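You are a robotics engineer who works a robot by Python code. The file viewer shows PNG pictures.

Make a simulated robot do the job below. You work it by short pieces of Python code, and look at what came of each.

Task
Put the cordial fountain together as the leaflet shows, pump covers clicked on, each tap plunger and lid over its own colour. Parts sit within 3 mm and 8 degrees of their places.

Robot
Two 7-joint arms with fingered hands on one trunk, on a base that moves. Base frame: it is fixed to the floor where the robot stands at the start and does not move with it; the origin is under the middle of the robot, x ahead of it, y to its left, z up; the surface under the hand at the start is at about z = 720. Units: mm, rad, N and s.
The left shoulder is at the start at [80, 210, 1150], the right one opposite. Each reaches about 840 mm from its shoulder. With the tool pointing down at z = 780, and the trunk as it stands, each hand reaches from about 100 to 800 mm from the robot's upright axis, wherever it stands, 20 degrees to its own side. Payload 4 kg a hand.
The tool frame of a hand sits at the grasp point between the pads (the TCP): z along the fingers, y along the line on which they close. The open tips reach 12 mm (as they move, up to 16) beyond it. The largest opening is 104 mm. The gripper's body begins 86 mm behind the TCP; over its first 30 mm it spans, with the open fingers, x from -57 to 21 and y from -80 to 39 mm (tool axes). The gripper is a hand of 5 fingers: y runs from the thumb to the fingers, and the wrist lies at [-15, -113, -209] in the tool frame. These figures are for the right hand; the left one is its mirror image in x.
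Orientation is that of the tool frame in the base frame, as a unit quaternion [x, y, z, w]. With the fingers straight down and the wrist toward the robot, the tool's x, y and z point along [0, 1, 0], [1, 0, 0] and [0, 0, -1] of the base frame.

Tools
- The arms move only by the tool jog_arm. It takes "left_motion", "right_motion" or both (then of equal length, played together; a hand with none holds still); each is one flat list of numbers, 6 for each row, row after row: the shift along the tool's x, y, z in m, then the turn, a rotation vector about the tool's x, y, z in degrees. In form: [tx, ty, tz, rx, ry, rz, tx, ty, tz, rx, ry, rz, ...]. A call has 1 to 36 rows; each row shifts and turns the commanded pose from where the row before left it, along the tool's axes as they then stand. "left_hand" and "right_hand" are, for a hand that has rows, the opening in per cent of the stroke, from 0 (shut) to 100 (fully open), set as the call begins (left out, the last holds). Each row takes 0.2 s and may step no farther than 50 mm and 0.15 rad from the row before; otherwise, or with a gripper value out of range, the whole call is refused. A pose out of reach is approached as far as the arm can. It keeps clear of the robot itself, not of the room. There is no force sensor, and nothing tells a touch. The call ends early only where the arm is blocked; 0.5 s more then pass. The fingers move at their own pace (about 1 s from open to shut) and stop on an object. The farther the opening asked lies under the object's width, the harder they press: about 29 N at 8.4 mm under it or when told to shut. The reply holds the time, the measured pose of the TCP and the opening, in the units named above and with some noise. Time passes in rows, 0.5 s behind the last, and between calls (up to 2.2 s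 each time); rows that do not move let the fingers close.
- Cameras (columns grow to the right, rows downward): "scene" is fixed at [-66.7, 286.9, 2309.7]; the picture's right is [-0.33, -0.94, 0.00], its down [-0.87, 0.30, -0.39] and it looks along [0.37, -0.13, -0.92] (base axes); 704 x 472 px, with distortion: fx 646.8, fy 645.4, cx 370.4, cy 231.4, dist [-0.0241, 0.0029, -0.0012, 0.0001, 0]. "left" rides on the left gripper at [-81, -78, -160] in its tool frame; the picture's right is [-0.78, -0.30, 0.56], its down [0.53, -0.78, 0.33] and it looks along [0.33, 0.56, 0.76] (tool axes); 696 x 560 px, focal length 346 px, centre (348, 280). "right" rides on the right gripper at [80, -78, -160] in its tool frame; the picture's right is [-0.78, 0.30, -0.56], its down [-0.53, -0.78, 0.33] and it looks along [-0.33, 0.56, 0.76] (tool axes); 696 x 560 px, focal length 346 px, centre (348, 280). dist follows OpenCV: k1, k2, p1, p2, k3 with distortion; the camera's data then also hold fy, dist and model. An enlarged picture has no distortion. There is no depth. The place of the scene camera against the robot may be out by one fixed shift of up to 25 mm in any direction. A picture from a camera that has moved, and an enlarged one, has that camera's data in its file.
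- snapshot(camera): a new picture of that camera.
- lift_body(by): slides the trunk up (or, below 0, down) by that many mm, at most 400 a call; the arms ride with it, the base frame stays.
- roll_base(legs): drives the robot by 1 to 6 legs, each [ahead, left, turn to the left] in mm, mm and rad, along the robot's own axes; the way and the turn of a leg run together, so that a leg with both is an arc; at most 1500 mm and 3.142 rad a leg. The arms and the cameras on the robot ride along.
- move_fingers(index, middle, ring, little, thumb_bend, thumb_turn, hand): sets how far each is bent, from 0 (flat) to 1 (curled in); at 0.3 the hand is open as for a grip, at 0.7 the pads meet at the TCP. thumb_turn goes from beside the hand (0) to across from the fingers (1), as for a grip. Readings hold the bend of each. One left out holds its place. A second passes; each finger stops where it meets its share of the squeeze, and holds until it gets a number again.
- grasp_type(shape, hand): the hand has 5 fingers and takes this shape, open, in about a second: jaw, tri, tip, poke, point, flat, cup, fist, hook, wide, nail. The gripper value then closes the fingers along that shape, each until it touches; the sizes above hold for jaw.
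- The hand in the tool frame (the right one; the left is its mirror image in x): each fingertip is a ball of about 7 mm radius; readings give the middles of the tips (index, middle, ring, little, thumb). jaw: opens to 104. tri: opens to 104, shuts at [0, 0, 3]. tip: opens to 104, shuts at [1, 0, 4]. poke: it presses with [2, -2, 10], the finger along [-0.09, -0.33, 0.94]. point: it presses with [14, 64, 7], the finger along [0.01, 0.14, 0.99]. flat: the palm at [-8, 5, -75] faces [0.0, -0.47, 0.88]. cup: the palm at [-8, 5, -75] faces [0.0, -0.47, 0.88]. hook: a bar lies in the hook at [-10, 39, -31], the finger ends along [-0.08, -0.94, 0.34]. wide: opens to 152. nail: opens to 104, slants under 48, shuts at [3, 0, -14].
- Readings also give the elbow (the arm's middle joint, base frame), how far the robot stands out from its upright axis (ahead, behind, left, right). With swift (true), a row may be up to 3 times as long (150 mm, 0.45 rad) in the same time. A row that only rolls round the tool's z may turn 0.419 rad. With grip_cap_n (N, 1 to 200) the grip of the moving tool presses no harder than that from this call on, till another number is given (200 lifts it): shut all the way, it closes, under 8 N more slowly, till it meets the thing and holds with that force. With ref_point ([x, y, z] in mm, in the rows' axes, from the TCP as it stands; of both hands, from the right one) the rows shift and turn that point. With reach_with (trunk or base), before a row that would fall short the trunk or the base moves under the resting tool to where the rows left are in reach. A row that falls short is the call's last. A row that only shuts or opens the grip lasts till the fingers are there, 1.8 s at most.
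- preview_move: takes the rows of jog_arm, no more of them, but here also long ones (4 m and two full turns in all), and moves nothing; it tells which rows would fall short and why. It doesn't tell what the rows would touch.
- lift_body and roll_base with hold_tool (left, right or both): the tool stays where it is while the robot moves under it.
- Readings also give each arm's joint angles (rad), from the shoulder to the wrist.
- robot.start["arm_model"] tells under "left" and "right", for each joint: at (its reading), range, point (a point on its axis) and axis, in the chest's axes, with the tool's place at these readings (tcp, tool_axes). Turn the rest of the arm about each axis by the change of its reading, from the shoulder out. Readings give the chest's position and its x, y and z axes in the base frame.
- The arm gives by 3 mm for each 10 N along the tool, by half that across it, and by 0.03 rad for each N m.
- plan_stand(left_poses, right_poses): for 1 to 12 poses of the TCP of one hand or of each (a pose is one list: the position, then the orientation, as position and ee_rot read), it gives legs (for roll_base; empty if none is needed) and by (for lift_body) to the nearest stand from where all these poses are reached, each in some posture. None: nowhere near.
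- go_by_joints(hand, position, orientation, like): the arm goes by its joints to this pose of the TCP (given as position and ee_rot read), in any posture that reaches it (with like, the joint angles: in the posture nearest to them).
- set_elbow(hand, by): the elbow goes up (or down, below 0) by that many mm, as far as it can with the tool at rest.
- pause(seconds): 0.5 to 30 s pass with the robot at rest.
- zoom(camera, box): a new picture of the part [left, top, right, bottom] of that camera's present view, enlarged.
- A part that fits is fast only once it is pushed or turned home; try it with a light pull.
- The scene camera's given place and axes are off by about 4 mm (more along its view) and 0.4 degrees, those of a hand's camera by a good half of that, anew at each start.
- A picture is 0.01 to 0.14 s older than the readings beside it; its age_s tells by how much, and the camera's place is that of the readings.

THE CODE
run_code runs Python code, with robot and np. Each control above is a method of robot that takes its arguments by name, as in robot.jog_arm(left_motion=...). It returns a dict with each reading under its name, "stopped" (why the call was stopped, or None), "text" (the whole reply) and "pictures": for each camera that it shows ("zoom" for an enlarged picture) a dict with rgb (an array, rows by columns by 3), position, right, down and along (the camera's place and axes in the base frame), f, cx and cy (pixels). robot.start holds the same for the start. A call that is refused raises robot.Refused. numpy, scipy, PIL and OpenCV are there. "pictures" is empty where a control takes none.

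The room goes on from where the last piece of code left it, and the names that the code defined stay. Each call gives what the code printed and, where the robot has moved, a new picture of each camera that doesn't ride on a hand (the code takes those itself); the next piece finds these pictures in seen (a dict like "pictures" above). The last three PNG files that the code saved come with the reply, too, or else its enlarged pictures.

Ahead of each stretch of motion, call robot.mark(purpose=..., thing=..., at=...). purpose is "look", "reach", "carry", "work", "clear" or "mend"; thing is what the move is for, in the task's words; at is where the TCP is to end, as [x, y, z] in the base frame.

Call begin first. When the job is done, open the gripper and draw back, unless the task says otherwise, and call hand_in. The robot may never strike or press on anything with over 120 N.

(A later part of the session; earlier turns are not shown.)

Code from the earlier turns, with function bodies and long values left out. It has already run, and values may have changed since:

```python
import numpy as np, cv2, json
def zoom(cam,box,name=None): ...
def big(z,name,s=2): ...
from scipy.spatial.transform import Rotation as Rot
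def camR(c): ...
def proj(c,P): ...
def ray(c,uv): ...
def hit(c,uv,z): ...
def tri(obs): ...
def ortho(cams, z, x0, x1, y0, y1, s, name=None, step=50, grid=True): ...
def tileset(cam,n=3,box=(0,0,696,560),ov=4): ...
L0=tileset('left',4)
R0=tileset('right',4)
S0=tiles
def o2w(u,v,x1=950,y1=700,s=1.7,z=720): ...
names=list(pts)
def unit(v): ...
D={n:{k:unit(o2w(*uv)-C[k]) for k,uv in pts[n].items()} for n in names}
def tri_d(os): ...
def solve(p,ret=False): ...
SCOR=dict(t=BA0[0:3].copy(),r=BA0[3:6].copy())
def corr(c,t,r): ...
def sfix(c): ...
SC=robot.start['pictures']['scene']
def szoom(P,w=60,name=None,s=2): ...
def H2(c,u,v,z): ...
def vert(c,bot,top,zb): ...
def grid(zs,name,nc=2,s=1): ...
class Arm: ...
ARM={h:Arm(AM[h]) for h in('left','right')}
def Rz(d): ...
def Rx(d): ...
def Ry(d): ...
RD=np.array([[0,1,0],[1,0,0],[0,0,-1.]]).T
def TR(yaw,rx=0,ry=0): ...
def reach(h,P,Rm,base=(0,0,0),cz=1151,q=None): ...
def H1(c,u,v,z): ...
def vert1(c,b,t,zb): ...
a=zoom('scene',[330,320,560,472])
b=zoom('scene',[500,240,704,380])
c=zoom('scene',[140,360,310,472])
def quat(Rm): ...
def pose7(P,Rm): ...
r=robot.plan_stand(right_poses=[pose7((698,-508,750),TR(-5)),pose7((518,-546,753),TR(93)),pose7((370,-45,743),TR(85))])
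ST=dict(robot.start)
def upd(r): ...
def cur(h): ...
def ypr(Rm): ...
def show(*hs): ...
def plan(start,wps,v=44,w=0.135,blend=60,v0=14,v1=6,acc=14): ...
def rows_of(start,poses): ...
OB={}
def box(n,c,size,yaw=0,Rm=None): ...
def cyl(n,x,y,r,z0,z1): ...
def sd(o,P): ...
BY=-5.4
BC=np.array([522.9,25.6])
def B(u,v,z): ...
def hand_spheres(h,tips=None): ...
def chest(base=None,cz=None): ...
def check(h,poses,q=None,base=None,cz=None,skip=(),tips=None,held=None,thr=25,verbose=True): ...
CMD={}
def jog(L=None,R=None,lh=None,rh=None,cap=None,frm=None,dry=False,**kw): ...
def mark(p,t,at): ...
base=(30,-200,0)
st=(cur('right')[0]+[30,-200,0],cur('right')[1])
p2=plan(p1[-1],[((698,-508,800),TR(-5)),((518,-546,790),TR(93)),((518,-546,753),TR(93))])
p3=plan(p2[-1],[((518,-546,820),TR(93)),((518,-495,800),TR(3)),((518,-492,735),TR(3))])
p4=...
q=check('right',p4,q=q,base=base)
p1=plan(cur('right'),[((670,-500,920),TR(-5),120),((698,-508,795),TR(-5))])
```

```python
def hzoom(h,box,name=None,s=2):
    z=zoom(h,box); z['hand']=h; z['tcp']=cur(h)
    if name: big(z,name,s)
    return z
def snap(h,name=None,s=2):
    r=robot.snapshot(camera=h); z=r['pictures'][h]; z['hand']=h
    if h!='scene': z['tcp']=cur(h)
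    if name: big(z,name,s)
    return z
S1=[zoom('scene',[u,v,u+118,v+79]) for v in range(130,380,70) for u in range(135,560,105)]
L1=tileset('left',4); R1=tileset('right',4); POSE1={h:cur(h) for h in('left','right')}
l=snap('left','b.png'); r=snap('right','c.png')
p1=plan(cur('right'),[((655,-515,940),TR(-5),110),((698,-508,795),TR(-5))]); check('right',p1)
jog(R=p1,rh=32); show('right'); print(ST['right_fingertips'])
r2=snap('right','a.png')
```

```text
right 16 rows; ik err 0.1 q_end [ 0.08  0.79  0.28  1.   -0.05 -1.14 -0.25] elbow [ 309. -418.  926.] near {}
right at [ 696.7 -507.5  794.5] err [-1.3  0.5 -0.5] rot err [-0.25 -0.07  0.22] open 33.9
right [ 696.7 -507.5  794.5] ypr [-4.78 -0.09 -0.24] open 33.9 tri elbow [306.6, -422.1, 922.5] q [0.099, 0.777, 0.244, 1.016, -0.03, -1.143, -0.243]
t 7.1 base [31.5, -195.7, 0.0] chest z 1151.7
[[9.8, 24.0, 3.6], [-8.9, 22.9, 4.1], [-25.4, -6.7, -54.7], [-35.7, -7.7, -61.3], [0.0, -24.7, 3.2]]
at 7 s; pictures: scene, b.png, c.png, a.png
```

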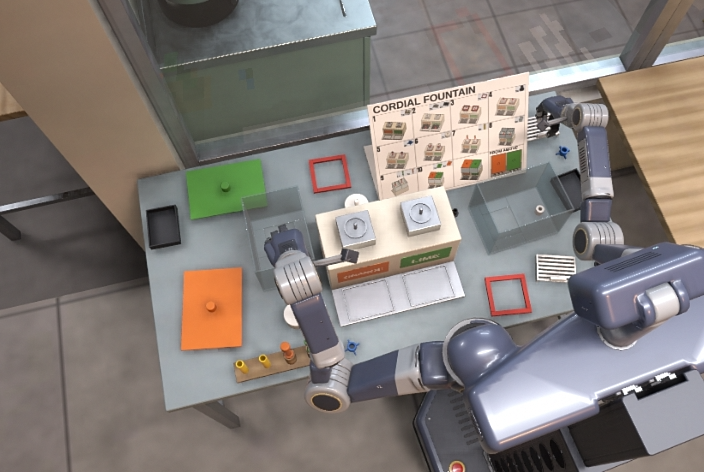

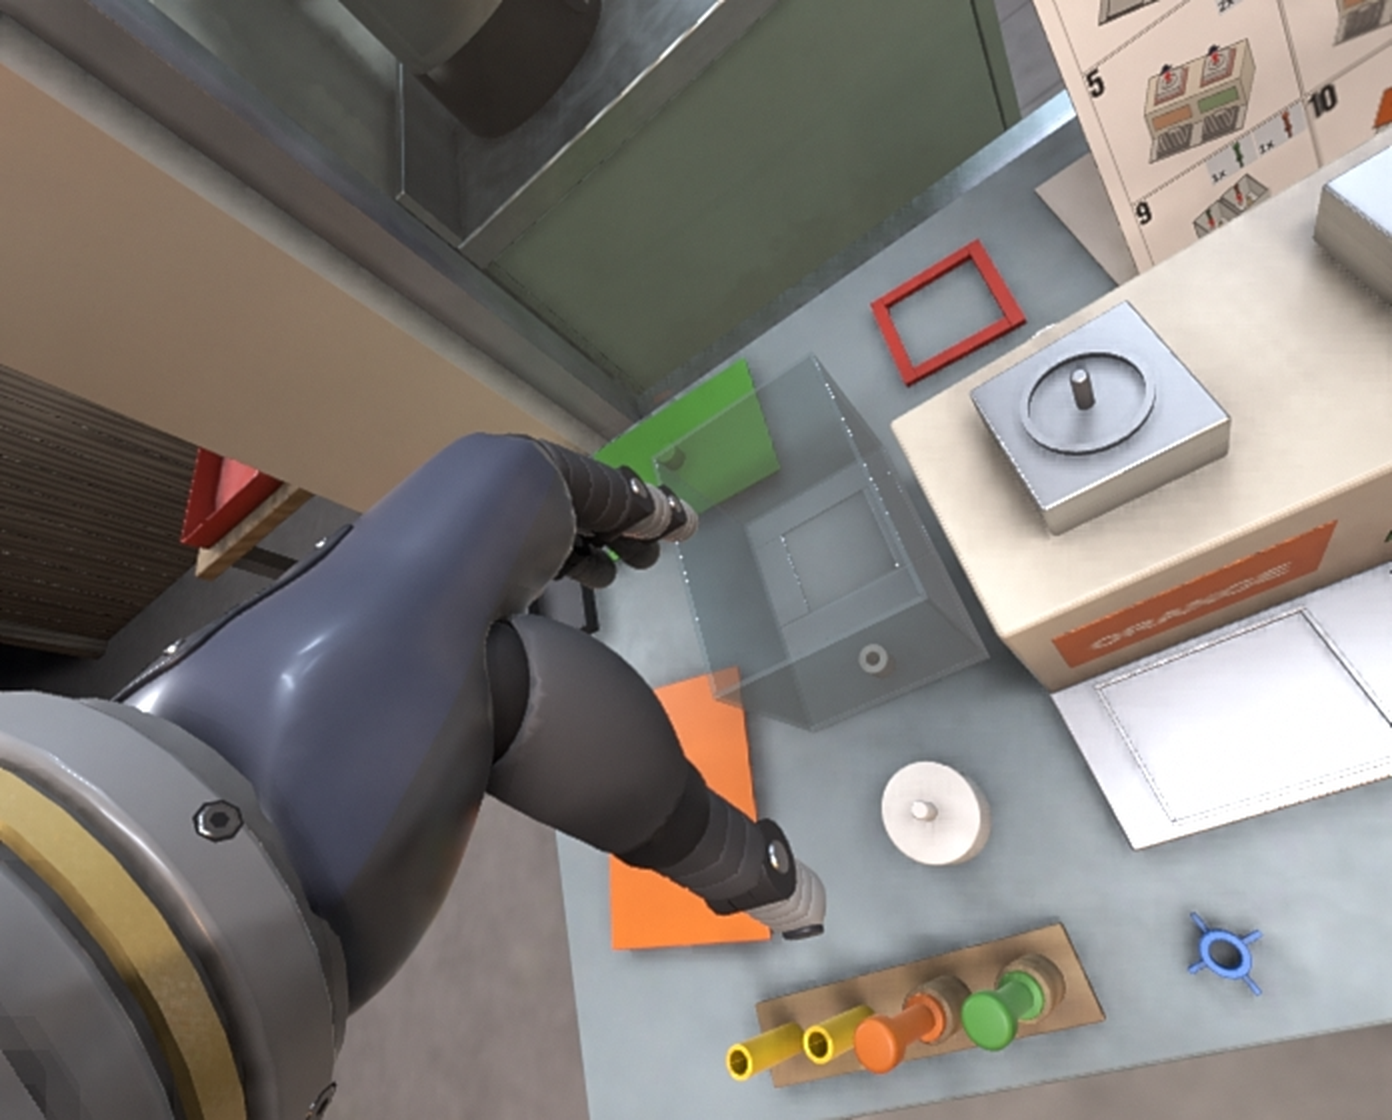

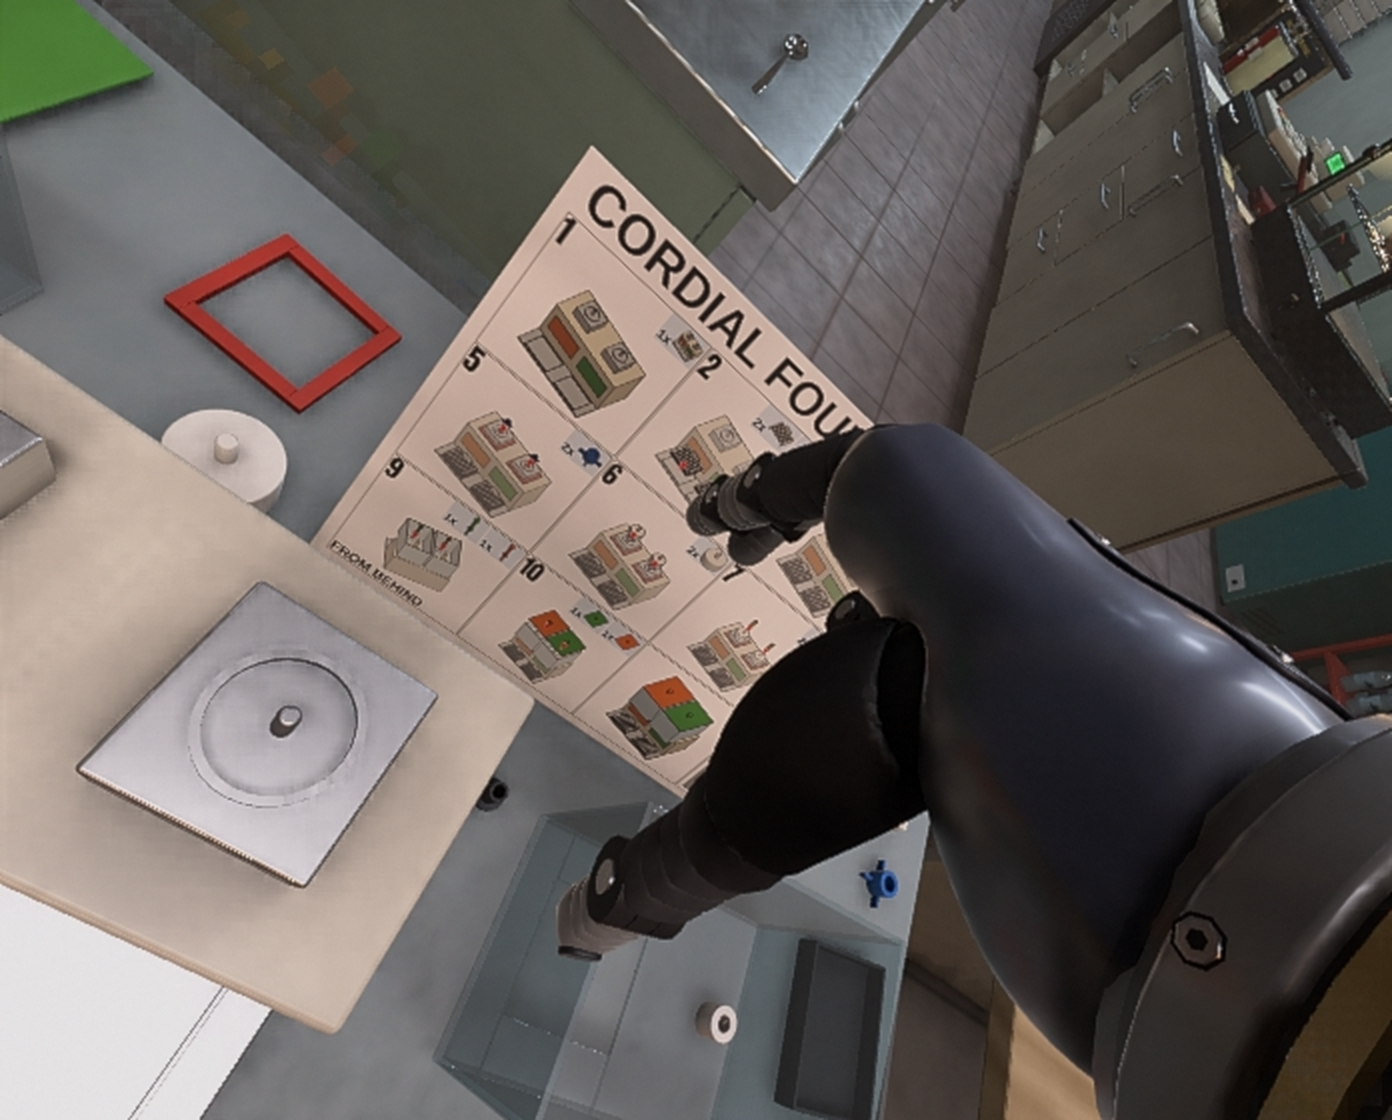

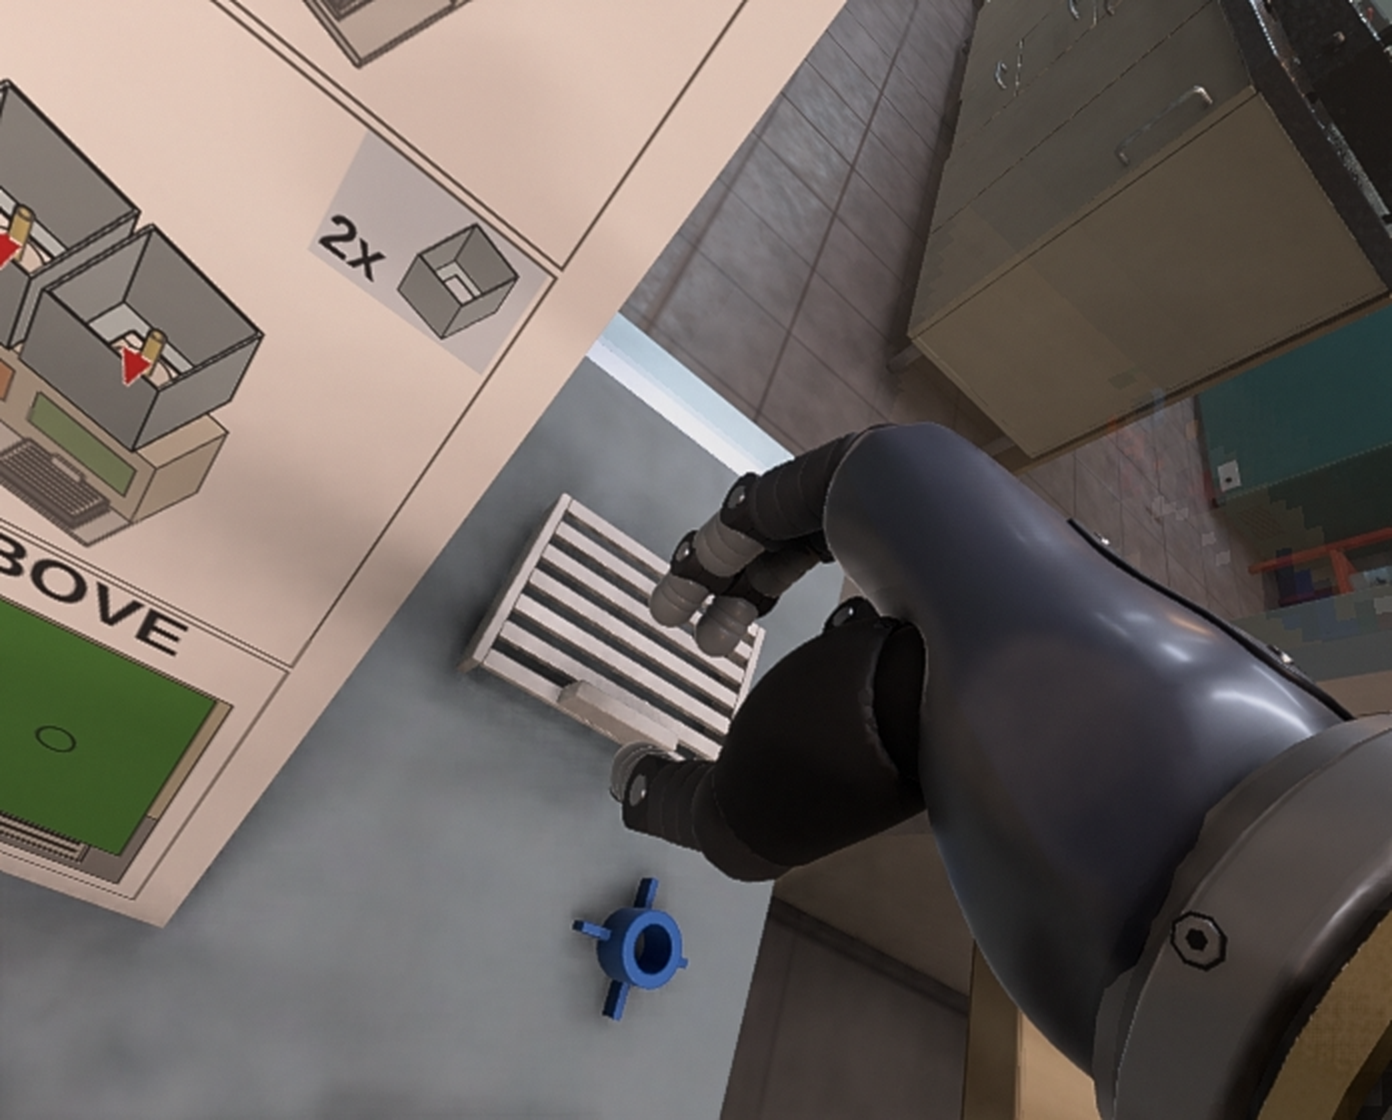

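```python
print([t['position'] for t in R1[:4]],[t['along'] for t in R1[:3]])
src=r'''
import numpy as np, cv2
from scipy.spatial.transform import Rotation as Rot
from scipy.optimize import least_squares
from scipy.ndimage import map_coordinates
PAR={}; OBJ={}; VIEW={}
def rv(v): return Rot.from_rotvec(np.radians(v)).as_matrix()
def addview(name,cam,tiles,tcp=None):
    if isinstance(tiles,dict): tiles=[tiles]
    pos=np.mean([t['position'] for t in tiles],0); M=np.mean([[t['right'],t['down'],t['along']] for t in tiles],0); U,_,Vt=np.linalg.svd(M)
    V=dict(cam=cam,tiles=tiles,pos=pos,R=U@Vt,tcp=tcp,name=name,tips={h:ST[h+'_fingertips'] for h in('left','right')},hands={h:cur(h) for h in('left','right')})
    VIEW[name]=V
    for t in tiles:
        if 'sm' not in t: t['sm']=cv2.GaussianBlur(np.sqrt(t['rgb'].astype(np.float32))*16,(0,0),1.0)
    return V
def campose(V,p=None):
    p=PAR if p is None else p; c=V['cam']; k=np.array([p.get(f'{c}.{i}',0.) for i in range(6)]); n=np.array([p.get(f"{V['name']}.{i}",0.) for i in range(6)])
    if c=='scene': return V['pos']+k[:3], V['R']@rv(k[3:]).T
    Rt=V['R'].T   # corrections in the camera's own axes
    return V['pos']+Rt@k[:3]+n[:3], (rv(n[3:])@Rt@rv(k[3:])).T
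def tilecam(V,i=0,p=None):
    t=dict(V['tiles'][i]); pos,Rm=campose(V,p); t['position']=pos; t['right'],t['down'],t['along']=Rm; return t
def tilecams(V): return [tilecam(V,i) for i in range(len(V['tiles']))]
def objpose(n,p=None):
    p=PAR if p is None else p
    P=np.array([p[n+'.x'],p[n+'.y'],p[n+'.z']]); Rm=rv([p.get(n+'.rx',0),p.get(n+'.ry',0),0])@Rz(p.get(n+'.yaw',0))
    return P,Rm
def setpose(n,P,Rm=None,yaw=None):
    PAR[n+'.x'],PAR[n+'.y'],PAR[n+'.z']=[float(v) for v in P]
    if yaw is not None: PAR[n+'.yaw']=yaw; PAR[n+'.rx']=PAR[n+'.ry']=0.
    if Rm is not None:
        z=Rm[:,2]; ax=np.cross([0,0,1.],z); s=np.linalg.norm(ax); r=ax/s*np.degrees(np.arctan2(s,z[2])) if s>1e-9 else np.zeros(3)
        Y=rv(r).T@Rm; PAR[n+'.rx'],PAR[n+'.ry']=r[:2]; PAR[n+'.yaw']=float(np.degrees(np.arctan2(Y[1,0],Y[0,0])))
def edges(n,p,cpos,ns=None,step=3.):
    prims=OBJ[n]['f'](p); P,Rm=objpose(n,p); cl=Rm.T@(cpos-P); pts=[];tn=[]; new=ns is None; ns=[] if new else ns; k=0
    def cnt(L):
        nonlocal k
        if new: ns.append(int(np.clip(L/step,1,40)) if L>2.5 else 0)
        k+=1; return ns[k-1]
    def line(a,b):
        L=np.linalg.norm(b-a); m=cnt(L)
        if m: t=((np.arange(m)+.5)/m)[:,None]; pts.append(a+(b-a)*t); tn.append(np.tile((b-a)/L,(m,1)))
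    def circ(c,r,z):
        m=cnt(max(2*np.pi*r,24*step)); a=(np.arange(m)+.5)/m*2*np.pi
        pts.append(np.stack([c[0]+r*np.cos(a),c[1]+r*np.sin(a),np.full(m,z)],1)); tn.append(np.stack([-np.sin(a),np.cos(a),0*a],1))
    for q in prims:
        fl=q[-1] if isinstance(q[-1],str) and len(q)>1 else 'tbv'
        if q[0]=='b':
            c=np.array(q[1:4],float); h=np.array(q[4:7],float)/2
            for ax in range(3):
                o=[i for i in range(3) if i!=ax]
                for s1 in(-1,1):
                    for s2 in(-1,1):
                        if (ax==2 and 'v' not in fl) or (ax<2 and ('t' if s2>0 else 'b') not in fl): continue
                        a=c.copy(); a[o[0]]+=s1*h[o[0]]; a[o[1]]+=s2*h[o[1]]; b=a.copy(); a[ax]-=h[ax]; b[ax]+=h[ax]; line(a,b)
        elif q[0]=='f':   # rectangular frame: cx,cy,ox,oy,ix,iy,z0,z1
            cx,cy,ox,oy,ix,iy,z0,z1=q[1:9]
            for sx,sy,inner in((ox,oy,0),(ix,iy,1)):
                cs=[np.array([cx+a*sx/2,cy+b*sy/2,0.]) for a,b in((1,1),(1,-1),(-1,-1),(-1,1))]
                for i in range(4):
                    if 't' in fl: line(cs[i]+[0,0,z1],cs[(i+1)%4]+[0,0,z1])
                    if 'b' in fl: line(cs[i]+[0,0,z0],cs[(i+1)%4]+[0,0,z0])
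                    if 'v' in fl: line(cs[i]+[0,0,z0],cs[i]+[0,0,z1])
        elif q[0]=='t':
            cx,cy,ro,ri,z0,z1=q[1:7]
            for r in(ro,ri):
                if r>0 and 't' in fl: circ((cx,cy),r,z1)
                if r>0 and 'b' in fl: circ((cx,cy),r,z0)
            if 'v' in fl:
                d=cl[:2]-[cx,cy]; D=np.linalg.norm(d); a0=np.arctan2(d[1],d[0]); da=np.arccos(min(ro/max(D,1e-6),1))
                for s in(-1,1):
                    a=np.array([cx+ro*np.cos(a0+s*da),cy+ro*np.sin(a0+s*da),z0]); line(a,a+[0,0,z1-z0])
    if not pts: return np.zeros((0,3)),np.zeros((0,3)),ns
    return np.vstack(pts)@Rm.T+P, np.vstack(tn)@Rm.T, ns
def inside(n,X,m=0.12):
    P,Rm=objpose(n); L=(X-P)@Rm; out=np.zeros(len(X),bool)
    for q in OBJ[n]['f'](PAR):
        if q[0]=='b': out|=(np.abs(L-np.array(q[1:4]))<np.array(q[4:7])/2-m).all(1)
        elif q[0]=='f':
            cx,cy,ox,oy,ix,iy,z0,z1=q[1:9]; ax=np.abs(L[:,0]-cx); ay=np.abs(L[:,1]-cy)
            out|=(ax<ox/2-m)&(ay<oy/2-m)&((ax>ix/2+m)|(ay>iy/2+m))&(L[:,2]>z0+m)&(L[:,2]<z1-m)
        else:
            cx,cy,ro,ri,z0,z1=q[1:7]; r=np.hypot(L[:,0]-cx,L[:,1]-cy); out|=(r<ro-m)&((r>ri+m)|(ri==0))&(L[:,2]>z0+m)&(L[:,2]<z1-m)
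    return out
TS=np.r_[0.5,1,1.5,2,2.7,3.5,np.arange(4.5,40,1.5),np.arange(40,200,4.)]
def visible(V,X,occ):
    cpos=campose(V)[0]; d=cpos-X; D=np.linalg.norm(d,axis=1); d/=D[:,None]; vis=np.ones(len(X),bool)
    for n in occ:
        if OBJ[n].get('clear'): continue
        P=objpose(n)[0]; t=np.clip(((P-X)*d).sum(1),0,200); near=vis&(np.linalg.norm(X+d*t[:,None]-P,axis=1)<OBJ[n].get('rad',130))
        if near.any():
            Y=(X[near,None]+d[near,None]*TS[None,:,None]).reshape(-1,3); vis[np.where(near)[0][inside(n,Y).reshape(-1,len(TS)).any(1)]]=False
    for h in('left','right'):
        if V.get('nohand'): break
        S=hand_spheres(h,V['tips'][h]); P,Rm=V['hands'][h]
        if h==V['cam']: S=np.delete(S,[3,4,5,6],0)
        for c,r in zip(S[:,:3]@Rm.T+P,S[:,3]):
            t=np.clip(((c-X)*d).sum(1),0,D); vis&=np.linalg.norm(X+d*t[:,None]-c,axis=1)>r+1
    return vis
def match(V,n,rng,occ,thr=3.):
    cpos,Rc=campose(V); X,T,ns=edges(n,PAR,cpos,step=OBJ[n].get('step',3.))
    q=(X-cpos)@Rc.T; ok=q[:,2]>20; xy=q[:,:2]/q[:,2:]; q2=(X+T*.5-cpos)@Rc.T; tt=q2[:,:2]/q2[:,2:]-xy; tl=np.linalg.norm(tt,axis=1); ok&=tl*q[:,2]>0.12; tt/=tl[:,None]+1e-12
    best=np.full(len(X),-1); bs=np.zeros(len(X))
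    for i,t in enumerate(V['tiles']):
        uv=xy*t['f']+[t['cx'],t['cy']]; h,w=t['rgb'].shape[:2]; mg=np.minimum(np.minimum(uv[:,0],w-uv[:,0]),np.minimum(uv[:,1],h-uv[:,1]))
        sc=np.where(ok&(mg>5+rng*t['f']/q[:,2].clip(20)),t['f']+np.minimum(mg,100),0); m=sc>bs; best[m]=i; bs[m]=sc[m]
    idx=np.where(best>=0)[0]
    if len(idx)==0: return None
    idx=idx[visible(V,X[idx],occ)]; out=[]; prof=[]
    for i in np.unique(best[idx]):
        t=V['tiles'][i]; I=idx[best[idx]==i]; uv=xy[I]*t['f']+[t['cx'],t['cy']]-.5; ta=tt[I]; nn=np.stack([-ta[:,1],ta[:,0]],1); ppm=t['f']/q[I,2]
        K=int(np.ceil(rng*ppm.max()*2))+3; s=np.arange(-K,K+1)*.5
        acc=0
        for o in(-2,0,2):
            U=uv[:,None,:]+nn[:,None,:]*s[None,:,None]+ta[:,None,:]*o
            acc=acc+cv2.remap(t['sm'],U[...,0].astype(np.float32),U[...,1].astype(np.float32),cv2.INTER_LINEAR,borderMode=cv2.BORDER_REPLICATE)/3
        g=np.linalg.norm(acc[:,2:]-acc[:,:-2],axis=2); s=s[1:-1]; dm=s[None]/ppm[:,None]
        pk=np.zeros_like(g,bool); pk[:,1:-1]=(g[:,1:-1]>=g[:,2:])&(g[:,1:-1]>g[:,:-2])
        sc=np.where(pk&(np.abs(dm)<=rng)&(g>thr),np.sqrt(g)*np.exp(-.5*(dm/(rng*.6))**2),0); j=sc.argmax(1).clip(1,len(s)-2); a=np.arange(len(I)); good=sc[a,j]>0
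        den=g[a,j-1]-2*g[a,j]+g[a,j+1]; off=s[j]+.25*(g[a,j-1]-g[a,j+1])/np.where(den<-1e-6,den,-1e-6).clip(None,-1e-6)*good
        out.append(np.c_[I,xy[I]+nn*(off/t['f'])[:,None],nn,np.minimum(g[a,j]/12,1)**.5][good])
    if not out: return None
    out=np.vstack(out)
    return dict(V=V,n=n,ns=ns,I=out[:,0].astype(int),obs=out[:,1:3],nn=out[:,3:5],w=out[:,5],nvis=len(idx),vis=idx) if len(out) else None
def mres(m,p):
    cpos,Rc=campose(m['V'],p); X=edges(m['n'],p,cpos,m['ns'])[0][m['I']]; q=(X-cpos)@Rc.T
    return ((q[:,:2]/q[:,2:]-m['obs'])*m['nn']).sum(1)*q[:,2]
def deps(m,k):
    a=k.split('.')[0]; return a in(m['n'],m['V']['name'],m['V']['cam'],OBJ[m['n']].get('type')) or a=='tz'
def fit(pairs,free,rngs=(2.5,1.5,.9,.6,.6),occ=None,verbose=True,sig=.25,extra=None):
    # free: {name: prior sigma}
    ks=list(free); x0=np.array([PAR.setdefault(k,0.) for k in ks]); sg=np.array([free[k] for k in ks],float)
    for rng in rngs:
        M=[m for m in(match(VIEW[v],n,rng,occ if occ is not None else VIEW[v].get('occ',[o for o in OBJ if not OBJ[o].get('off')])) for v,n in pairs) if m]
        for it in range(3):
            x=np.array([PAR[k] for k in ks]); Hm=np.diag(1/sg**2); g=(x-x0)/sg**2
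            for m in M:
                r=mres(m,PAR); J=np.zeros((len(r),len(ks)))
                for j,k in enumerate(ks):
                    if deps(m,k): p=dict(PAR); p[k]+=.02; J[:,j]=(mres(m,p)-r)/.02
                w=m['w']/(1+(r/(rng*.4))**2)/sig**2/4; Hm+=J.T@(J*w[:,None]); g+=J.T@(r*w)
            if extra:
                r=extra(PAR); J=np.zeros((len(r),len(ks)))
                for j,k in enumerate(ks): p=dict(PAR); p[k]+=.02; J[:,j]=(extra(p)-r)/.02
                w=1/(1+(r/2)**2); Hm+=J.T@(J*w[:,None]); g+=J.T@(r*w)
            dx=-np.linalg.solve(Hm,g)
            for k,v in zip(ks,x+dx): PAR[k]=float(v)
    sdv=np.sqrt(np.diag(np.linalg.inv(Hm)))
    if verbose:
        print('  '.join(f"{m['V']['name']}/{m['n']}:{len(m['I'])}/{m['nvis']} {np.sqrt(np.mean(mres(m,PAR)**2)):.2f}" for m in M))
        print('  '.join(f'{k}={PAR[k]:.2f}({PAR[k]-a:+.2f}±{s:.2f})' for k,a,s in zip(ks,x0,sdv)))
    return M
def coarse(pairs,keys,span=4,st=1.):
    import itertools
    data=[]
    for v,n in pairs:
        V=VIEW[v]; m=match(V,n,1.,V.get('occ',[o for o in OBJ if not OBJ[o].get('off')]),thr=0)
        if m: data.append((V,n,m))
    x0=[PAR.get(k,0.) for k in keys]; best=(-1,None)
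    for d in itertools.product(*[np.arange(-span,span+1e-6,st)]*len(keys)):
        p=dict(PAR); p.update({k:a+b for k,a,b in zip(keys,x0,d)}); s=0
        for V,n,m in data:
            cpos,Rc=campose(V,p); X=edges(n,p,cpos,m['ns'])[0][m['I']]; q=(X-cpos)@Rc.T; xy=q[:,:2]/q[:,2:]; done=np.zeros(len(X),bool)
            for t in sorted(V['tiles'],key=lambda t:-t['f']):
                uv=xy*t['f']+[t['cx'],t['cy']]-.5; h,w=t['rgb'].shape[:2]; ok=~done&(uv[:,0]>3)&(uv[:,1]>3)&(uv[:,0]<w-4)&(uv[:,1]<h-4)
                if ok.any():
                    e=(m['nn'][ok]*(st*.5*t['f']/q[ok,2]).clip(1)[:,None]); f=lambda U:cv2.remap(t['sm'],U[:,:1].astype(np.float32),U[:,1:].astype(np.float32),cv2.INTER_LINEAR)[:,0]
                    s+=np.sqrt(np.linalg.norm(f(uv[ok]+e)-f(uv[ok]-e),axis=1)).sum(); done|=ok
        if s>best[0]: best=(s,d)
    for k,a,b in zip(keys,x0,best[1]): PAR[k]=float(a+b)
    return best[1]
COL=[(0,255,0),(255,0,255),(0,255,255),(255,255,0),(255,80,0)]
def render(v,objs,center=None,size=None,W=700,gamma=1.,dots=True,asp=.8):
    V=VIEW[v]; cpos,Rc=campose(V); occ=V.get('occ',[o for o in OBJ if not OBJ[o].get('off')])
    E=[edges(n,PAR,cpos,step=1.5)[0] for n in objs]
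    if center is None:
        q=(E[0]-cpos)@Rc.T; xy=q[:,:2]/q[:,2:]; c=(xy.min(0)+xy.max(0))/2; half=max((xy.max(0)-xy.min(0))*[1,1/asp])*.6 if size is None else size/2/q[:,2].mean()
    else: q=Rc@(np.array(center)-cpos); c=q[:2]/q[2]; half=size/2/q[2]
    Hh=int(W*asp); f=W/2/half; out=np.zeros((Hh,W,3),np.uint8)
    for t in sorted(V['tiles'],key=lambda t:t['f']):
        s=t['f']/f; A=np.array([[s,0,(c[0]+(.5-W/2)/f)*t['f']+t['cx']-.5],[0,s,(c[1]+(.5-Hh/2)/f)*t['f']+t['cy']-.5]])
        im=cv2.warpAffine(t['rgb'],A,(W,Hh),flags=cv2.INTER_CUBIC|cv2.WARP_INVERSE_MAP); mk=cv2.warpAffine(np.full(t['rgb'].shape[:2],255,np.uint8),A,(W,Hh),flags=cv2.INTER_LINEAR|cv2.WARP_INVERSE_MAP)
        mk=cv2.erode(mk,np.ones((5,5)))==255; out[mk]=im[mk]
    if gamma!=1: out=((out/255.)**gamma*255).astype(np.uint8)
    if dots:
        for i,X in enumerate(E):
            X=X[visible(V,X,occ)]; q=(X-cpos)@Rc.T
            for u in (q[:,:2]/q[:,2:]-c)*f+[W/2-.5,Hh/2-.5]:
                if abs(u).max()<5000: cv2.circle(out,(int(u[0]*16),int(u[1]*16)),17,COL[i%5],-1,cv2.LINE_AA,4)
    return dict(rgb=out,position=cpos,right=Rc[0],down=Rc[1],along=Rc[2],f=f,cx=W/2-c[0]*f,cy=Hh/2-c[1]*f)
'''
open('vis.py','w').write(src); exec(src)
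def obj(n,typ,f,P,yaw=0,**k): OBJ[n]=dict(f=f,type=typ,**k); setpose(n,P,yaw=yaw)
PAR.update({'GR.l':101,'GR.w':71,'GR.h':16,'GR.rail':4,'GR.sw':6.2,'GR.tl':39,'GR.tw':5.5,'GR.th':15.3,'GR.to':31.5,
 'TY.l':109,'TY.w':78.6,'TY.h':21.3,'TY.t':3,'TY.f':3,'GS.o':103.2,'GS.i':82,'GS.h':7.5})
def f_grille(p):  # x toward the tab
    l,w,h,r,sw=[p['GR.'+k] for k in('l','w','h','rail','sw')]
    o=[('b',0,s*(l-r)/2,h/2,w,r,h) for s in(-1,1)]+[('b',x,0,h-1.5,sw,l-2*r,3,'t') for x in np.linspace(-(w-sw)/2,(w-sw)/2,7)]
    return o+[('b',p['GR.to'],0,h+p['GR.th']/2,p['GR.tw'],p['GR.tl'],p['GR.th'])]
def f_tray(p):
    l,w,h,t,f=[p['TY.'+k] for k in('l','w','h','t','f')]
    return [('f',0,0,w,l,w-2*t,l-2*t,0,h,'tv'),('b',0,0,f/2,w,l,f,'b'),('b',0,0,f/2,w-2*t,l-2*t,f,'t')]
def f_gasket(p): return [('f',0,0,p['GS.o'],p['GS.o'],p['GS.i'],p['GS.i'],0,p['GS.h'])]
obj('gr2','GR',f_grille,(730.4,-510.9,721),174.9); obj('gr1','GR',f_grille,(326.3,-370.3,721),156.6)
obj('ty2','TY',f_tray,(516,-514.5,721),-86.8); obj('ty1','TY',f_tray,(779.7,561.4,721),82.7)
obj('gs1','GS',f_gasket,(789,94.1,721),-9.4)
for i,v in enumerate(np.r_[SCOR['t'],SCOR['r']]): PAR[f'scene.{i}']=float(v)
def view(name,cam,P=None,size=150,n=1):
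    # enlarged pictures round a point
    if cam=='scene': c=sfix(SC)
    else: c=robot.snapshot(camera=cam)['pictures'][cam]
    Wd,Ht=(704,472) if cam=='scene' else (696,560)
    if P is None: tl=tileset(cam,n)
    else:
        uv=proj(c,P)[0]; w=max(size*c['f']/np.dot(np.array(P)-c['position'],c['along']),40); h=w*Ht/Wd
        if cam=='scene': h=w; w=h*Wd/Ht
        tl=[]
        for j in range(n):
            for i in range(n):
                b=np.array([uv[0]-w/2+i*w/n,uv[1]-h/2+j*h/n,uv[0]-w/2+(i+1)*w/n,uv[1]-h/2+(j+1)*h/n])+(np.array([-1,-1,1,1])*w/n*.08 if n>1 else 0)
                b=np.clip(b,0,[Wd,Ht,Wd,Ht])
                if b[2]-b[0]>16 and b[3]-b[1]>16: tl.append(zoom(cam,b))
    return addview(name,cam,tl)
view('Ra','right',n=4)
addview('S0','scene',S0); addview('S1','scene',S1); addview('R0','right',R0); addview('L0','left',L0); addview('R1','right',R1); addview('L1','left',L1)
s0=robot.start
for v in('S0','R0','L0'): VIEW[v]['hands']={h:(np.array(s0[h+'_position']),Rot.from_quat(s0[h+'_ee_rot']).as_matrix()) for h in('left','right')}; VIEW[v]['tips']={h:s0[h+'_fingertips'] for h in('left','right')}
for v in('S1','R1','L1'): VIEW[v]['hands']=POSE1; VIEW[v]['tips']=VIEW['S0']['tips']
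grid([render('Ra',['gr2']),render('S0',['gr2']),render('S0',['gr1']),render('R1',['ty2'],gamma=.6)],'a.png')
```

```text
[array([ 467.7,  -54.3, 1207.3]), array([ 467.7,  -54.3, 1207.3]), array([ 467.7,  -54.3, 1207.3]), array([ 467.7,  -54.3, 1207.3])] [array([ 0.55, -0.34, -0.76]), array([ 0.55, -0.34, -0.76]), array([ 0.55, -0.34, -0.76])]
at 7 s; pictures: a.png
```

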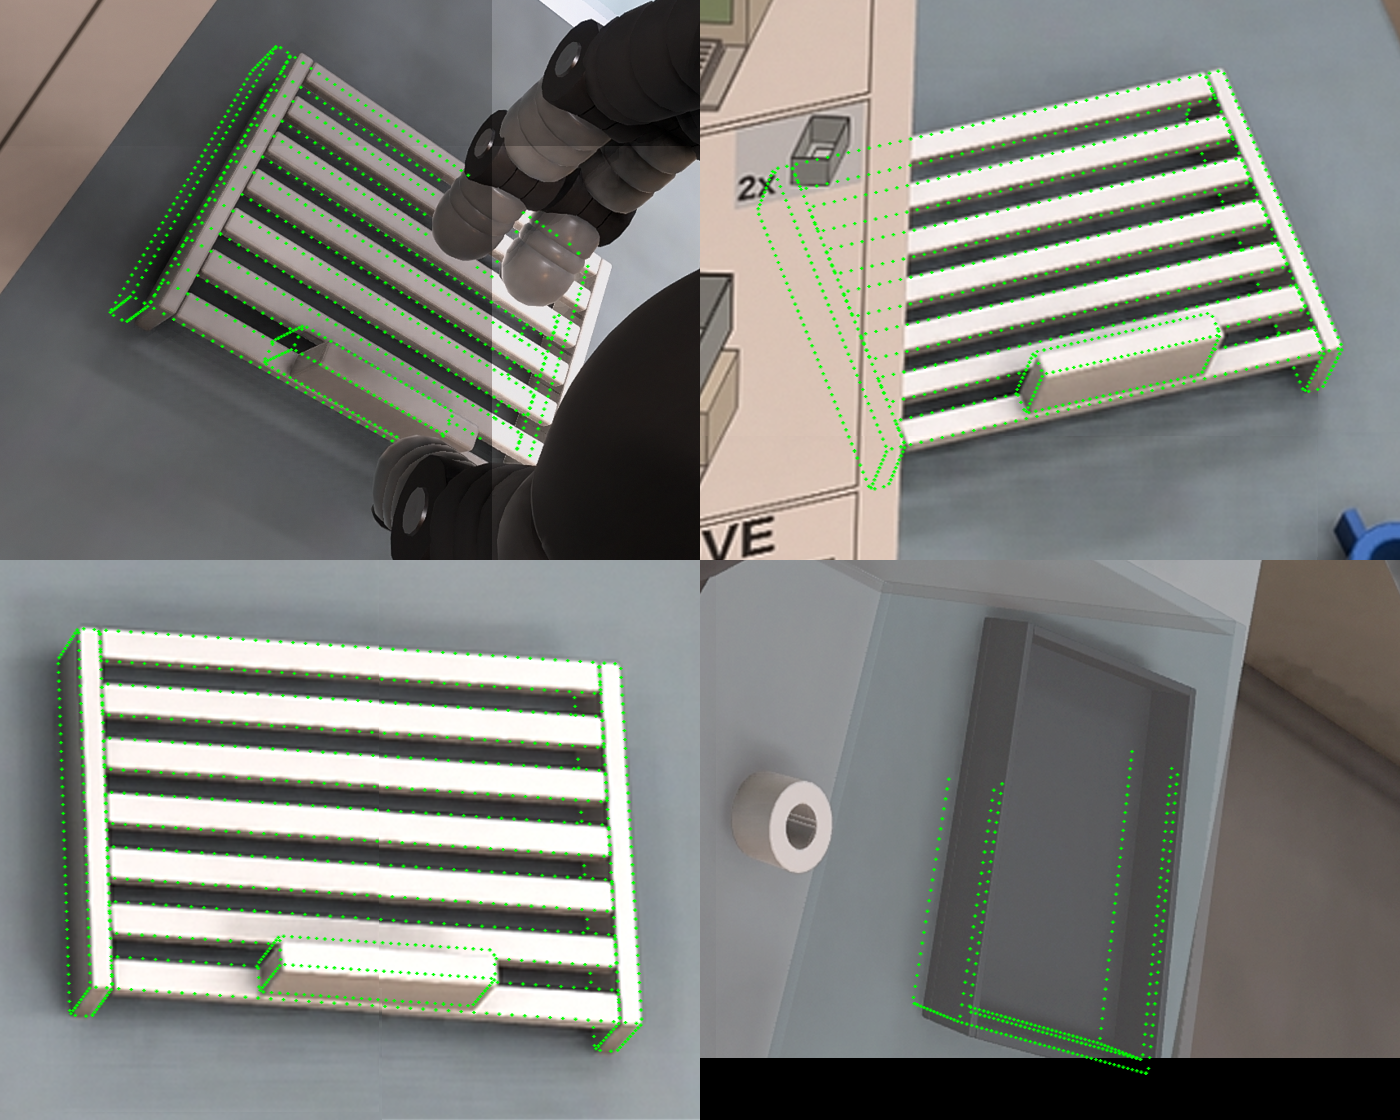

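```python
OBS={}
def ob(n,v,d): OBS.setdefault(n,[]).append((v,VIEW[v]['R']@unit(d)))
for n in names:
    for k,d in D[n].items(): ob(n,{'L':'L0','R':'R0','S':'S0'}[k],d)
def ob2(v,c,dct):
    for n,(u,w) in dct.items(): ob(n,v,ray(c,(u/2,w/2)))
ob2('L1',l,dict(gs_fl=(870,303),gs_fr=(977,240),gs_nr=(1026,321),gs_nl=(907,379),pinL=(1079,374),cov1=(919,810),imp1=(1226,957),tube1=(740,1061),tube2=(819,1044),plO=(881,1046),spout=(873,658),bt_fr=(815,355),bt_fl=(653,461),bt_nl=(714,697),bt_nr=(923,596),rec_fl=(1095,686),rec_fr=(1306,606),gl_fr=(746,362),gl_nr=(780,468),ol_fr=(738,668),ol_nr=(770,939)))
ob2('R1',r,dict(gs_fl=(287,234),gs_fr=(401,336),gs_nr=(299,406),gs_nl=(164,299),cov2=(227,442),leaf_tl=(592,146),pinR=(290,716),sl2=(496,792),imp2=(887,884),spout2=(723,1023),gl_fr=(153,72),t2_fl=(819,941),t2_fr=(885,969),base_nr=(338,1032),base_fr=(536,701)))
ob2('Ra',r2,dict(g2_fl=(565,493),leaf_br=(164,927),imp2=(655,952),g2_nl=(470,660),g2_fr=(766,631)))
Rs=Rot.from_rotvec(np.radians(SCOR['r']))
g2c=lambda a,b:np.array([730.4,-510.9,737])+Rz(-5.1)@[a*35.5,b*50.5,0]
for n,P in dict(gs_nr=(729.63,51.82,729),gs_nl=(746.39,153.39,729),imp1=(308.98,192.24,737),leaf_tl=(801.52,-20.53,981.76),sl2=(563.06,-185.14,745),imp2=(638.42,-546.28,737),spout2=(492.57,-401.9,742.1),t2_fl=(568.07,-472.57,742.25),t2_fr=(572.59,-550.48,742.25),base_nr=(434,-129.58,879),base_fr=(580.75,-142.8,879),leaf_br=(614.72,-421.55,721),g2_fl=g2c(1,1),g2_nl=g2c(-1,1),g2_fr=g2c(1,-1)).items():
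    ob(n,'S0',Rs.inv().apply(np.array(P)-sfix(SC)['position']))
del OBS['pinR']
keys=[f'{c}.{i}' for c in('scene','left','right') for i in range(6)]+[f'{v}.{i}' for v in('L0','L1','R0','R1','Ra') for i in range(6)]
sg=np.r_[[14,14,14,.3,.3,.3],[1.5]*3,[.18]*3,[1.5]*3,[.18]*3,([.4]*3+[.07]*3)*5]
def pb(x,ret=False):
    p=dict(zip(keys,x)); cp={v:campose(VIEW[v],p) for v in VIEW}; res=[]; out={}
    for n,o in OBS.items():
        os=[(cp[v][0],d@cp[v][1]) for v,d in o]; P=tri_d(os); rr=[np.cross(P-c,d) for c,d in os]; res+=list(np.concatenate(rr)/.5); out[n]=(P,{v:round(float(np.linalg.norm(q)),1) for (v,_),q in zip(o,rr)})
    return out if ret else np.r_[res,x/sg]
s=least_squares(pb,np.array([PAR.get(k,0.) for k in keys]),loss='soft_l1'); print(s.x.reshape(-1,6))
PAR.update(dict(zip(keys,map(float,s.x))))
PT=pb(s.x,True)
for n,(P,rr) in PT.items(): print(n,P.round(1),rr)
```

```text
[[ 10.11 -10.93   4.29  -0.33  -0.28  -0.2 ]
 [ -1.11   0.32  -2.82   0.03  -0.03   0.14]
 [ -0.48   0.33   4.46  -0.05   0.15  -0.15]
 [  0.1   -0.08  -0.2   -0.02   0.13   0.02]
 [ -0.16   0.11   0.39   0.03  -0.13  -0.04]
 [ -0.03   0.01  -0.21   0.01   0.05   0.06]
 [  0.04  -0.23   0.25  -0.1   -0.05  -0.08]
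 [  0.03   0.18  -0.14   0.03   0.     0.01]]
gl_fl [927.8 468.5 726.1] {'L0': 0.2, 'R0': 0.1, 'S0': 0.1}
gl_fr [899.  262.1 724.4] {'L0': 1.3, 'R0': 0.9, 'S0': 0.5, 'L1': 3.1, 'R1': 0.6}
gl_nl [780.7 488.8 725. ] {'L0': 0.4, 'R0': 0.3, 'S0': 0.1}
gl_nr [751.9 282.  726. ] {'L0': 0.1, 'R0': 0.6, 'S0': 0.7, 'L1': 0.5}
gs_fl [852.8 134.  722.7] {'L0': 0.2, 'R0': 0.3, 'S0': 0.5, 'L1': 1.3, 'R1': 0.6}
gs_fr [836.6  31.7 722.2] {'L0': 0.3, 'R0': 0.4, 'S0': 0.6, 'L1': 0.8, 'R1': 0.3}
gs_nlb [746.1 150.8 722. ] {'L0': 0.9, 'R0': 0.2, 'S0': 0.7}
bh_fl [693.7 310.6 717.8] {'L0': 0.4, 'R0': 0.3, 'S0': 0.2}
bh_nl [612.9 317.6 717.8] {'L0': 0.8, 'R0': 0.3, 'S0': 0.6}
spout [541.  283.5 740.3] {'L0': 0.2, 'R0': 0.4, 'S0': 0.1, 'L1': 0.5}
bt_fl [724.1 339.5 864.6] {'L0': 0.8, 'R0': 0.2, 'S0': 0.8, 'L1': 1.4}
bt_fr [711.6 194.1 863.5] {'L0': 1.2, 'R0': 1.2, 'S0': 0.4, 'L1': 2.6}
bt_nr [507.8 213.8 866.4] {'L0': 0.5, 'R0': 0.6, 'S0': 0.7, 'L1': 1.6}
bt_nl [522.  358.1 863.9] {'L0': 0.3, 'S0': 0.7, 'L1': 1.0}
bb_nl [518.4 358.  722.5] {'L0': 0.0, 'S0': 0.0}
bb_nr [508.2 212.8 718.2] {'L0': 0.3, 'S0': 0.3}
base_fl [612.6 178.3 875.3] {'L0': 0.1, 'R0': 0.1, 'S0': 0.1}
base_nl [466.9 191.8 872.2] {'R0': 0.2, 'S0': 0.2}
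plate_fl [464.6 192.2 723. ] {'L0': 0.6, 'R0': 0.6, 'S0': 0.3}
pinL [531.7 101.2 936.2] {'R0': 0.7, 'S0': 0.4, 'L1': 0.3}
tab_nl [308.9 664.4 711.3] {'L0': 0.2, 'S0': 0.2}
ol_fr [599.8 395.2 727.2] {'L0': 0.4, 'S0': 0.5, 'L1': 1.0}
ol_nr [399.2 449.  727.1] {'L0': 0.3, 'S0': 0.3, 'L1': 0.2}
cov1 [427.7 295.7 766.9] {'L0': 0.3, 'S0': 0.7, 'L1': 0.8}
cov1top [428.3 295.5 746.3] {'L0': 0.1, 'S0': 0.1}
cov2 [665.8  54.8 766.1] {'R0': 0.1, 'S0': 0.1, 'R1': 0.1}
tube1 [338.8 456.6 798.1] {'L0': 0.3, 'S0': 0.1, 'L1': 0.2}
tube2 [333.5 401.2 799. ] {'L0': 0.1, 'S0': 0.1, 'L1': 0.1}
plO [327.9 340.7 857.3] {'L0': 0.3, 'S0': 1.3, 'L1': 1.4}
rec_fl [456.4 167.2 728.9] {'R0': 0.2, 'S0': 0.4, 'L1': 0.6}
rec_fr [446.   48.9 727. ] {'R0': 0.3, 'S0': 0.3, 'L1': 0.6}
rec_nr [358.4  58.2 731.2] {'R0': 0.5, 'S0': 0.5}
seat_fl [574.  137.5 911.6] {'R0': 0.4, 'S0': 0.3, 'L0': 0.3}
seat_nl [497.5 144.8 909.7] {'R0': 1.0, 'S0': 1.0}
seat_nr [490.1  64.8 908. ] {'R0': 0.1, 'S0': 0.1}
glknob [839.8 375.3 745. ] {'L0': 0.4, 'R0': 0.5, 'S0': 0.3}
tray_fl [843.2 596.8 734.8] {'L0': 0.0, 'S0': 0.0}
tray_fr [832.5 516.9 736. ] {'L0': 0.2, 'S0': 0.2}
gs_nr [733.3  49.  722.9] {'L1': 1.6, 'R1': 2.0, 'S0': 0.7}
gs_nl [748.9 149.1 725.6] {'L1': 2.6, 'R1': 1.7, 'S0': 2.2}
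imp1 [306.7 190.7 735.6] {'L1': 0.2, 'S0': 0.2}
leaf_tl [803.  -23.  982.7] {'R1': 0.5, 'S0': 0.5}
sl2 [ 562.4 -188.9  745.4] {'R1': 0.7, 'S0': 0.7}
imp2 [ 638.8 -554.5  735.8] {'R1': 0.5, 'Ra': 0.4, 'S0': 0.5}
spout2 [ 491.9 -408.5  742. ] {'R1': 0.2, 'S0': 0.2}
t2_fl [ 567.4 -478.6  744.9] {'R1': 0.6, 'S0': 0.6}
t2_fr [ 571.8 -557.5  743.1] {'R1': 0.3, 'S0': 0.3}
base_nr [ 436.  -136.4  870.4] {'R1': 0.1, 'S0': 0.1}
base_fr [ 581.8 -148.1  877.2] {'R1': 0.5, 'S0': 0.5}
g2_fl [ 772.8 -471.7  734.7] {'Ra': 0.2, 'S0': 0.2}
leaf_br [ 614.  -426.9  723. ] {'Ra': 0.2, 'S0': 0.2}
g2_nl [ 699.9 -464.3  736.9] {'Ra': 0.3, 'S0': 0.3}
g2_fr [ 763.4 -572.6  735.5] {'Ra': 0.1, 'S0': 0.1}
at 7 s; pictures: none, as the robot has not moved
```

```python
PAR.update({'tz':716.,'FB.l':329,'FB.w':148,'FB.h':158,'FB.pw':100,'FB.ph':9,'FB.sx':2,'FB.sy':78.5,'FB.s':79,'FB.sh':34,'FB.ro':26.5,'FB.ri':23,'FB.rh':4,'FB.pr':4,'FB.pin':26,
 'FB.cx':-123.5,'FB.cw':88,'FB.cl':119,'FB.ct':3,'FB.ch':3,
 'BW.l':205,'BW.w':146,'BW.h':149,'BW.t':3.5,'BW.hole':81.5,'BW.hx':32,'BW.sx':-75,'BW.sro':11,'BW.sri':5.5,'BW.sh':23,
 'LD.l':208,'LD.w':148,'LD.z0':6,'LD.z1':10,'LD.kr':11.5,'LD.kh':20,
 'CV.r':32,'CV.h':31,'CV.sr':5.7,'CV.sh':20.5,'IM.ro':11.1,'IM.ri':7.2,'IM.h':17,'IM.vr':21,'IM.vt':3,'IM.vh':8,
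 'SL.ro':6.5,'SL.ri':4.7,'SL.h':22,'SL.fr':11.3,'SL.fh':2.5,'TB.ro':8.6,'TB.ri':6.4,'TB.h':76,'RK.h':6})
def f_fb(p):
    g=lambda k:p['FB.'+k]; h=g('h'); o=[('b',0,0,h/2,g('w'),g('l'),h,'v'),('b',-(g('w')+g('pw'))/2,0,g('ph')/2,g('pw'),g('l'),g('ph'),'')]
    for s in(1,-1):
        y=s*g('sy'); z=h+g('sh')
        o+=[('b',g('sx'),y,h+g('sh')/2,g('s'),g('s'),g('sh'),'b'),('t',g('sx'),y,g('ro'),g('ri'),z,z+g('rh'),'tb'),('t',g('sx'),y,g('pr'),0,z,z+g('pin'),'bv'),
            ('f',g('cx'),y,g('cw'),g('cl'),g('cw')-2*g('ct'),g('cl')-2*g('ct'),g('ph'),g('ph')+g('ch'),'tb')]
    return o
def f_bowl(p):  # x toward the back (away from the spout)
    g=lambda k:p['BW.'+k]; l,w,h,t=g('l'),g('w'),g('h'),g('t')
    return [('f',0,0,l,w,l-2*t,w-2*t,0,h,'t'),('b',0,0,h/2,l,w,h,'bv'),('b',g('hx'),0,1.5,g('hole'),g('hole'),3,'t'),('t',g('sx'),0,g('sro'),g('sri'),3,g('sh'),'tv')]
def f_lid(p):
    g=lambda k:p['LD.'+k]; return [('b',0,0,(g('z0')+g('z1'))/2,g('l'),g('w'),g('z1')-g('z0')),('t',0,0,g('kr'),0,g('z1'),g('z1')+g('kh'),'bv')]
def f_cover(p):
    g=lambda k:p['CV.'+k]; return [('t',0,0,g('r'),0,0,g('h')),('t',0,0,g('sr'),0,g('h'),g('h')+g('sh'),'bv')]
def f_imp(p):
    g=lambda k:p['IM.'+k]; c=(g('vr')+g('ro')-1)/2; L=g('vr')-g('ro')+1
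    return [('t',0,0,g('ro'),g('ri'),0,g('h'))]+[('b',s*c,0,g('vh')/2,L,g('vt'),g('vh')) for s in(1,-1)]+[('b',0,s*c,g('vh')/2,g('vt'),L,g('vh')) for s in(1,-1)]
def f_sl(p):
    g=lambda k:p['SL.'+k]; return [('t',0,0,g('ro'),g('ri'),g('fh'),g('h')),('t',0,0,g('fr'),0,0,g('fh'),'tb')]
def f_tube(p): return [('t',0,0,p['TB.ro'],p['TB.ri'],0,p['TB.h'])]
_objpose=objpose
def objpose(n,p=None):
    p=PAR if p is None else p
    P=np.array([p[n+'.x'],p[n+'.y'],p[n+'.z']+p['tz']]); return P,rv([p.get(n+'.rx',0),p.get(n+'.ry',0),0])@Rz(p.get(n+'.yaw',0))
_setpose=setpose
def setpose(n,P,Rm=None,yaw=None): _setpose(n,[P[0],P[1],P[2]-PAR['tz']],Rm,yaw)
def tob(n,typ,f,x,y,yaw=0,z=0,**k): obj(n,typ,f,(x,y,PAR['tz']+z),yaw,**k)
tob('fb','FB',f_fb,524.5,21.5,-5.4,rad=260)
tob('gr2','GR',f_grille,731.6,-518.4,174.9); tob('gr1','GR',f_grille,326,-377,156.6); tob('ty2','TY',f_tray,515.5,-521,-86.8); tob('ty1','TY',f_tray,783.5,563.5,82.7)
tob('gs1','GS',f_gasket,793,91.3,-9.4); tob('gs2','GS',f_gasket,308,-238,-14)
tob('bw1','BW',f_bowl,616,276.5,-5.3,clear=True); tob('bw2','BW',f_bowl,492,-332,89.1,clear=True)
tob('ldG','LD',f_lid,839.8,375.3,82); tob('ldO','LD',f_lid,519,493,-15)
tob('cv1','CV',f_cover,428,295.6,rad=60); tob('cv2','CV',f_cover,665.8,54.8,rad=60)
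tob('im1','IM',f_imp,306.7,190.7,8,rad=30,step=1.5); tob('im2','IM',f_imp,638.8,-554.5,0,rad=30,step=1.5)
tob('sl1','SL',f_sl,302,-492,rad=30,step=1.5); tob('sl2','SL',f_sl,562.4,-188.9,rad=30,step=1.5)
tob('tb1','TB',f_tube,338.8,456.6,z=6,rad=90,step=2); tob('tb2','TB',f_tube,333.5,401.2,z=6,rad=90,step=2)
for n in OBJ: 
    if n not in('fb',): OBJ[n].setdefault('step',4.)
S0c=tilecams(VIEW['S1'])
ortho(S0c,723,220,420,-330,-130,3.5,'a.png',step=20)
grid([render('R0',['fb'],center=(470,80,830),size=330),render('S1',['fb'],center=(490,20,800),size=480),render('L1',['fb'],center=(480,100,830),size=330),render('R1',['fb'],center=(520,-60,900),size=150)],'b.png')
```

```text
at 7 s; pictures: a.png, b.png
```

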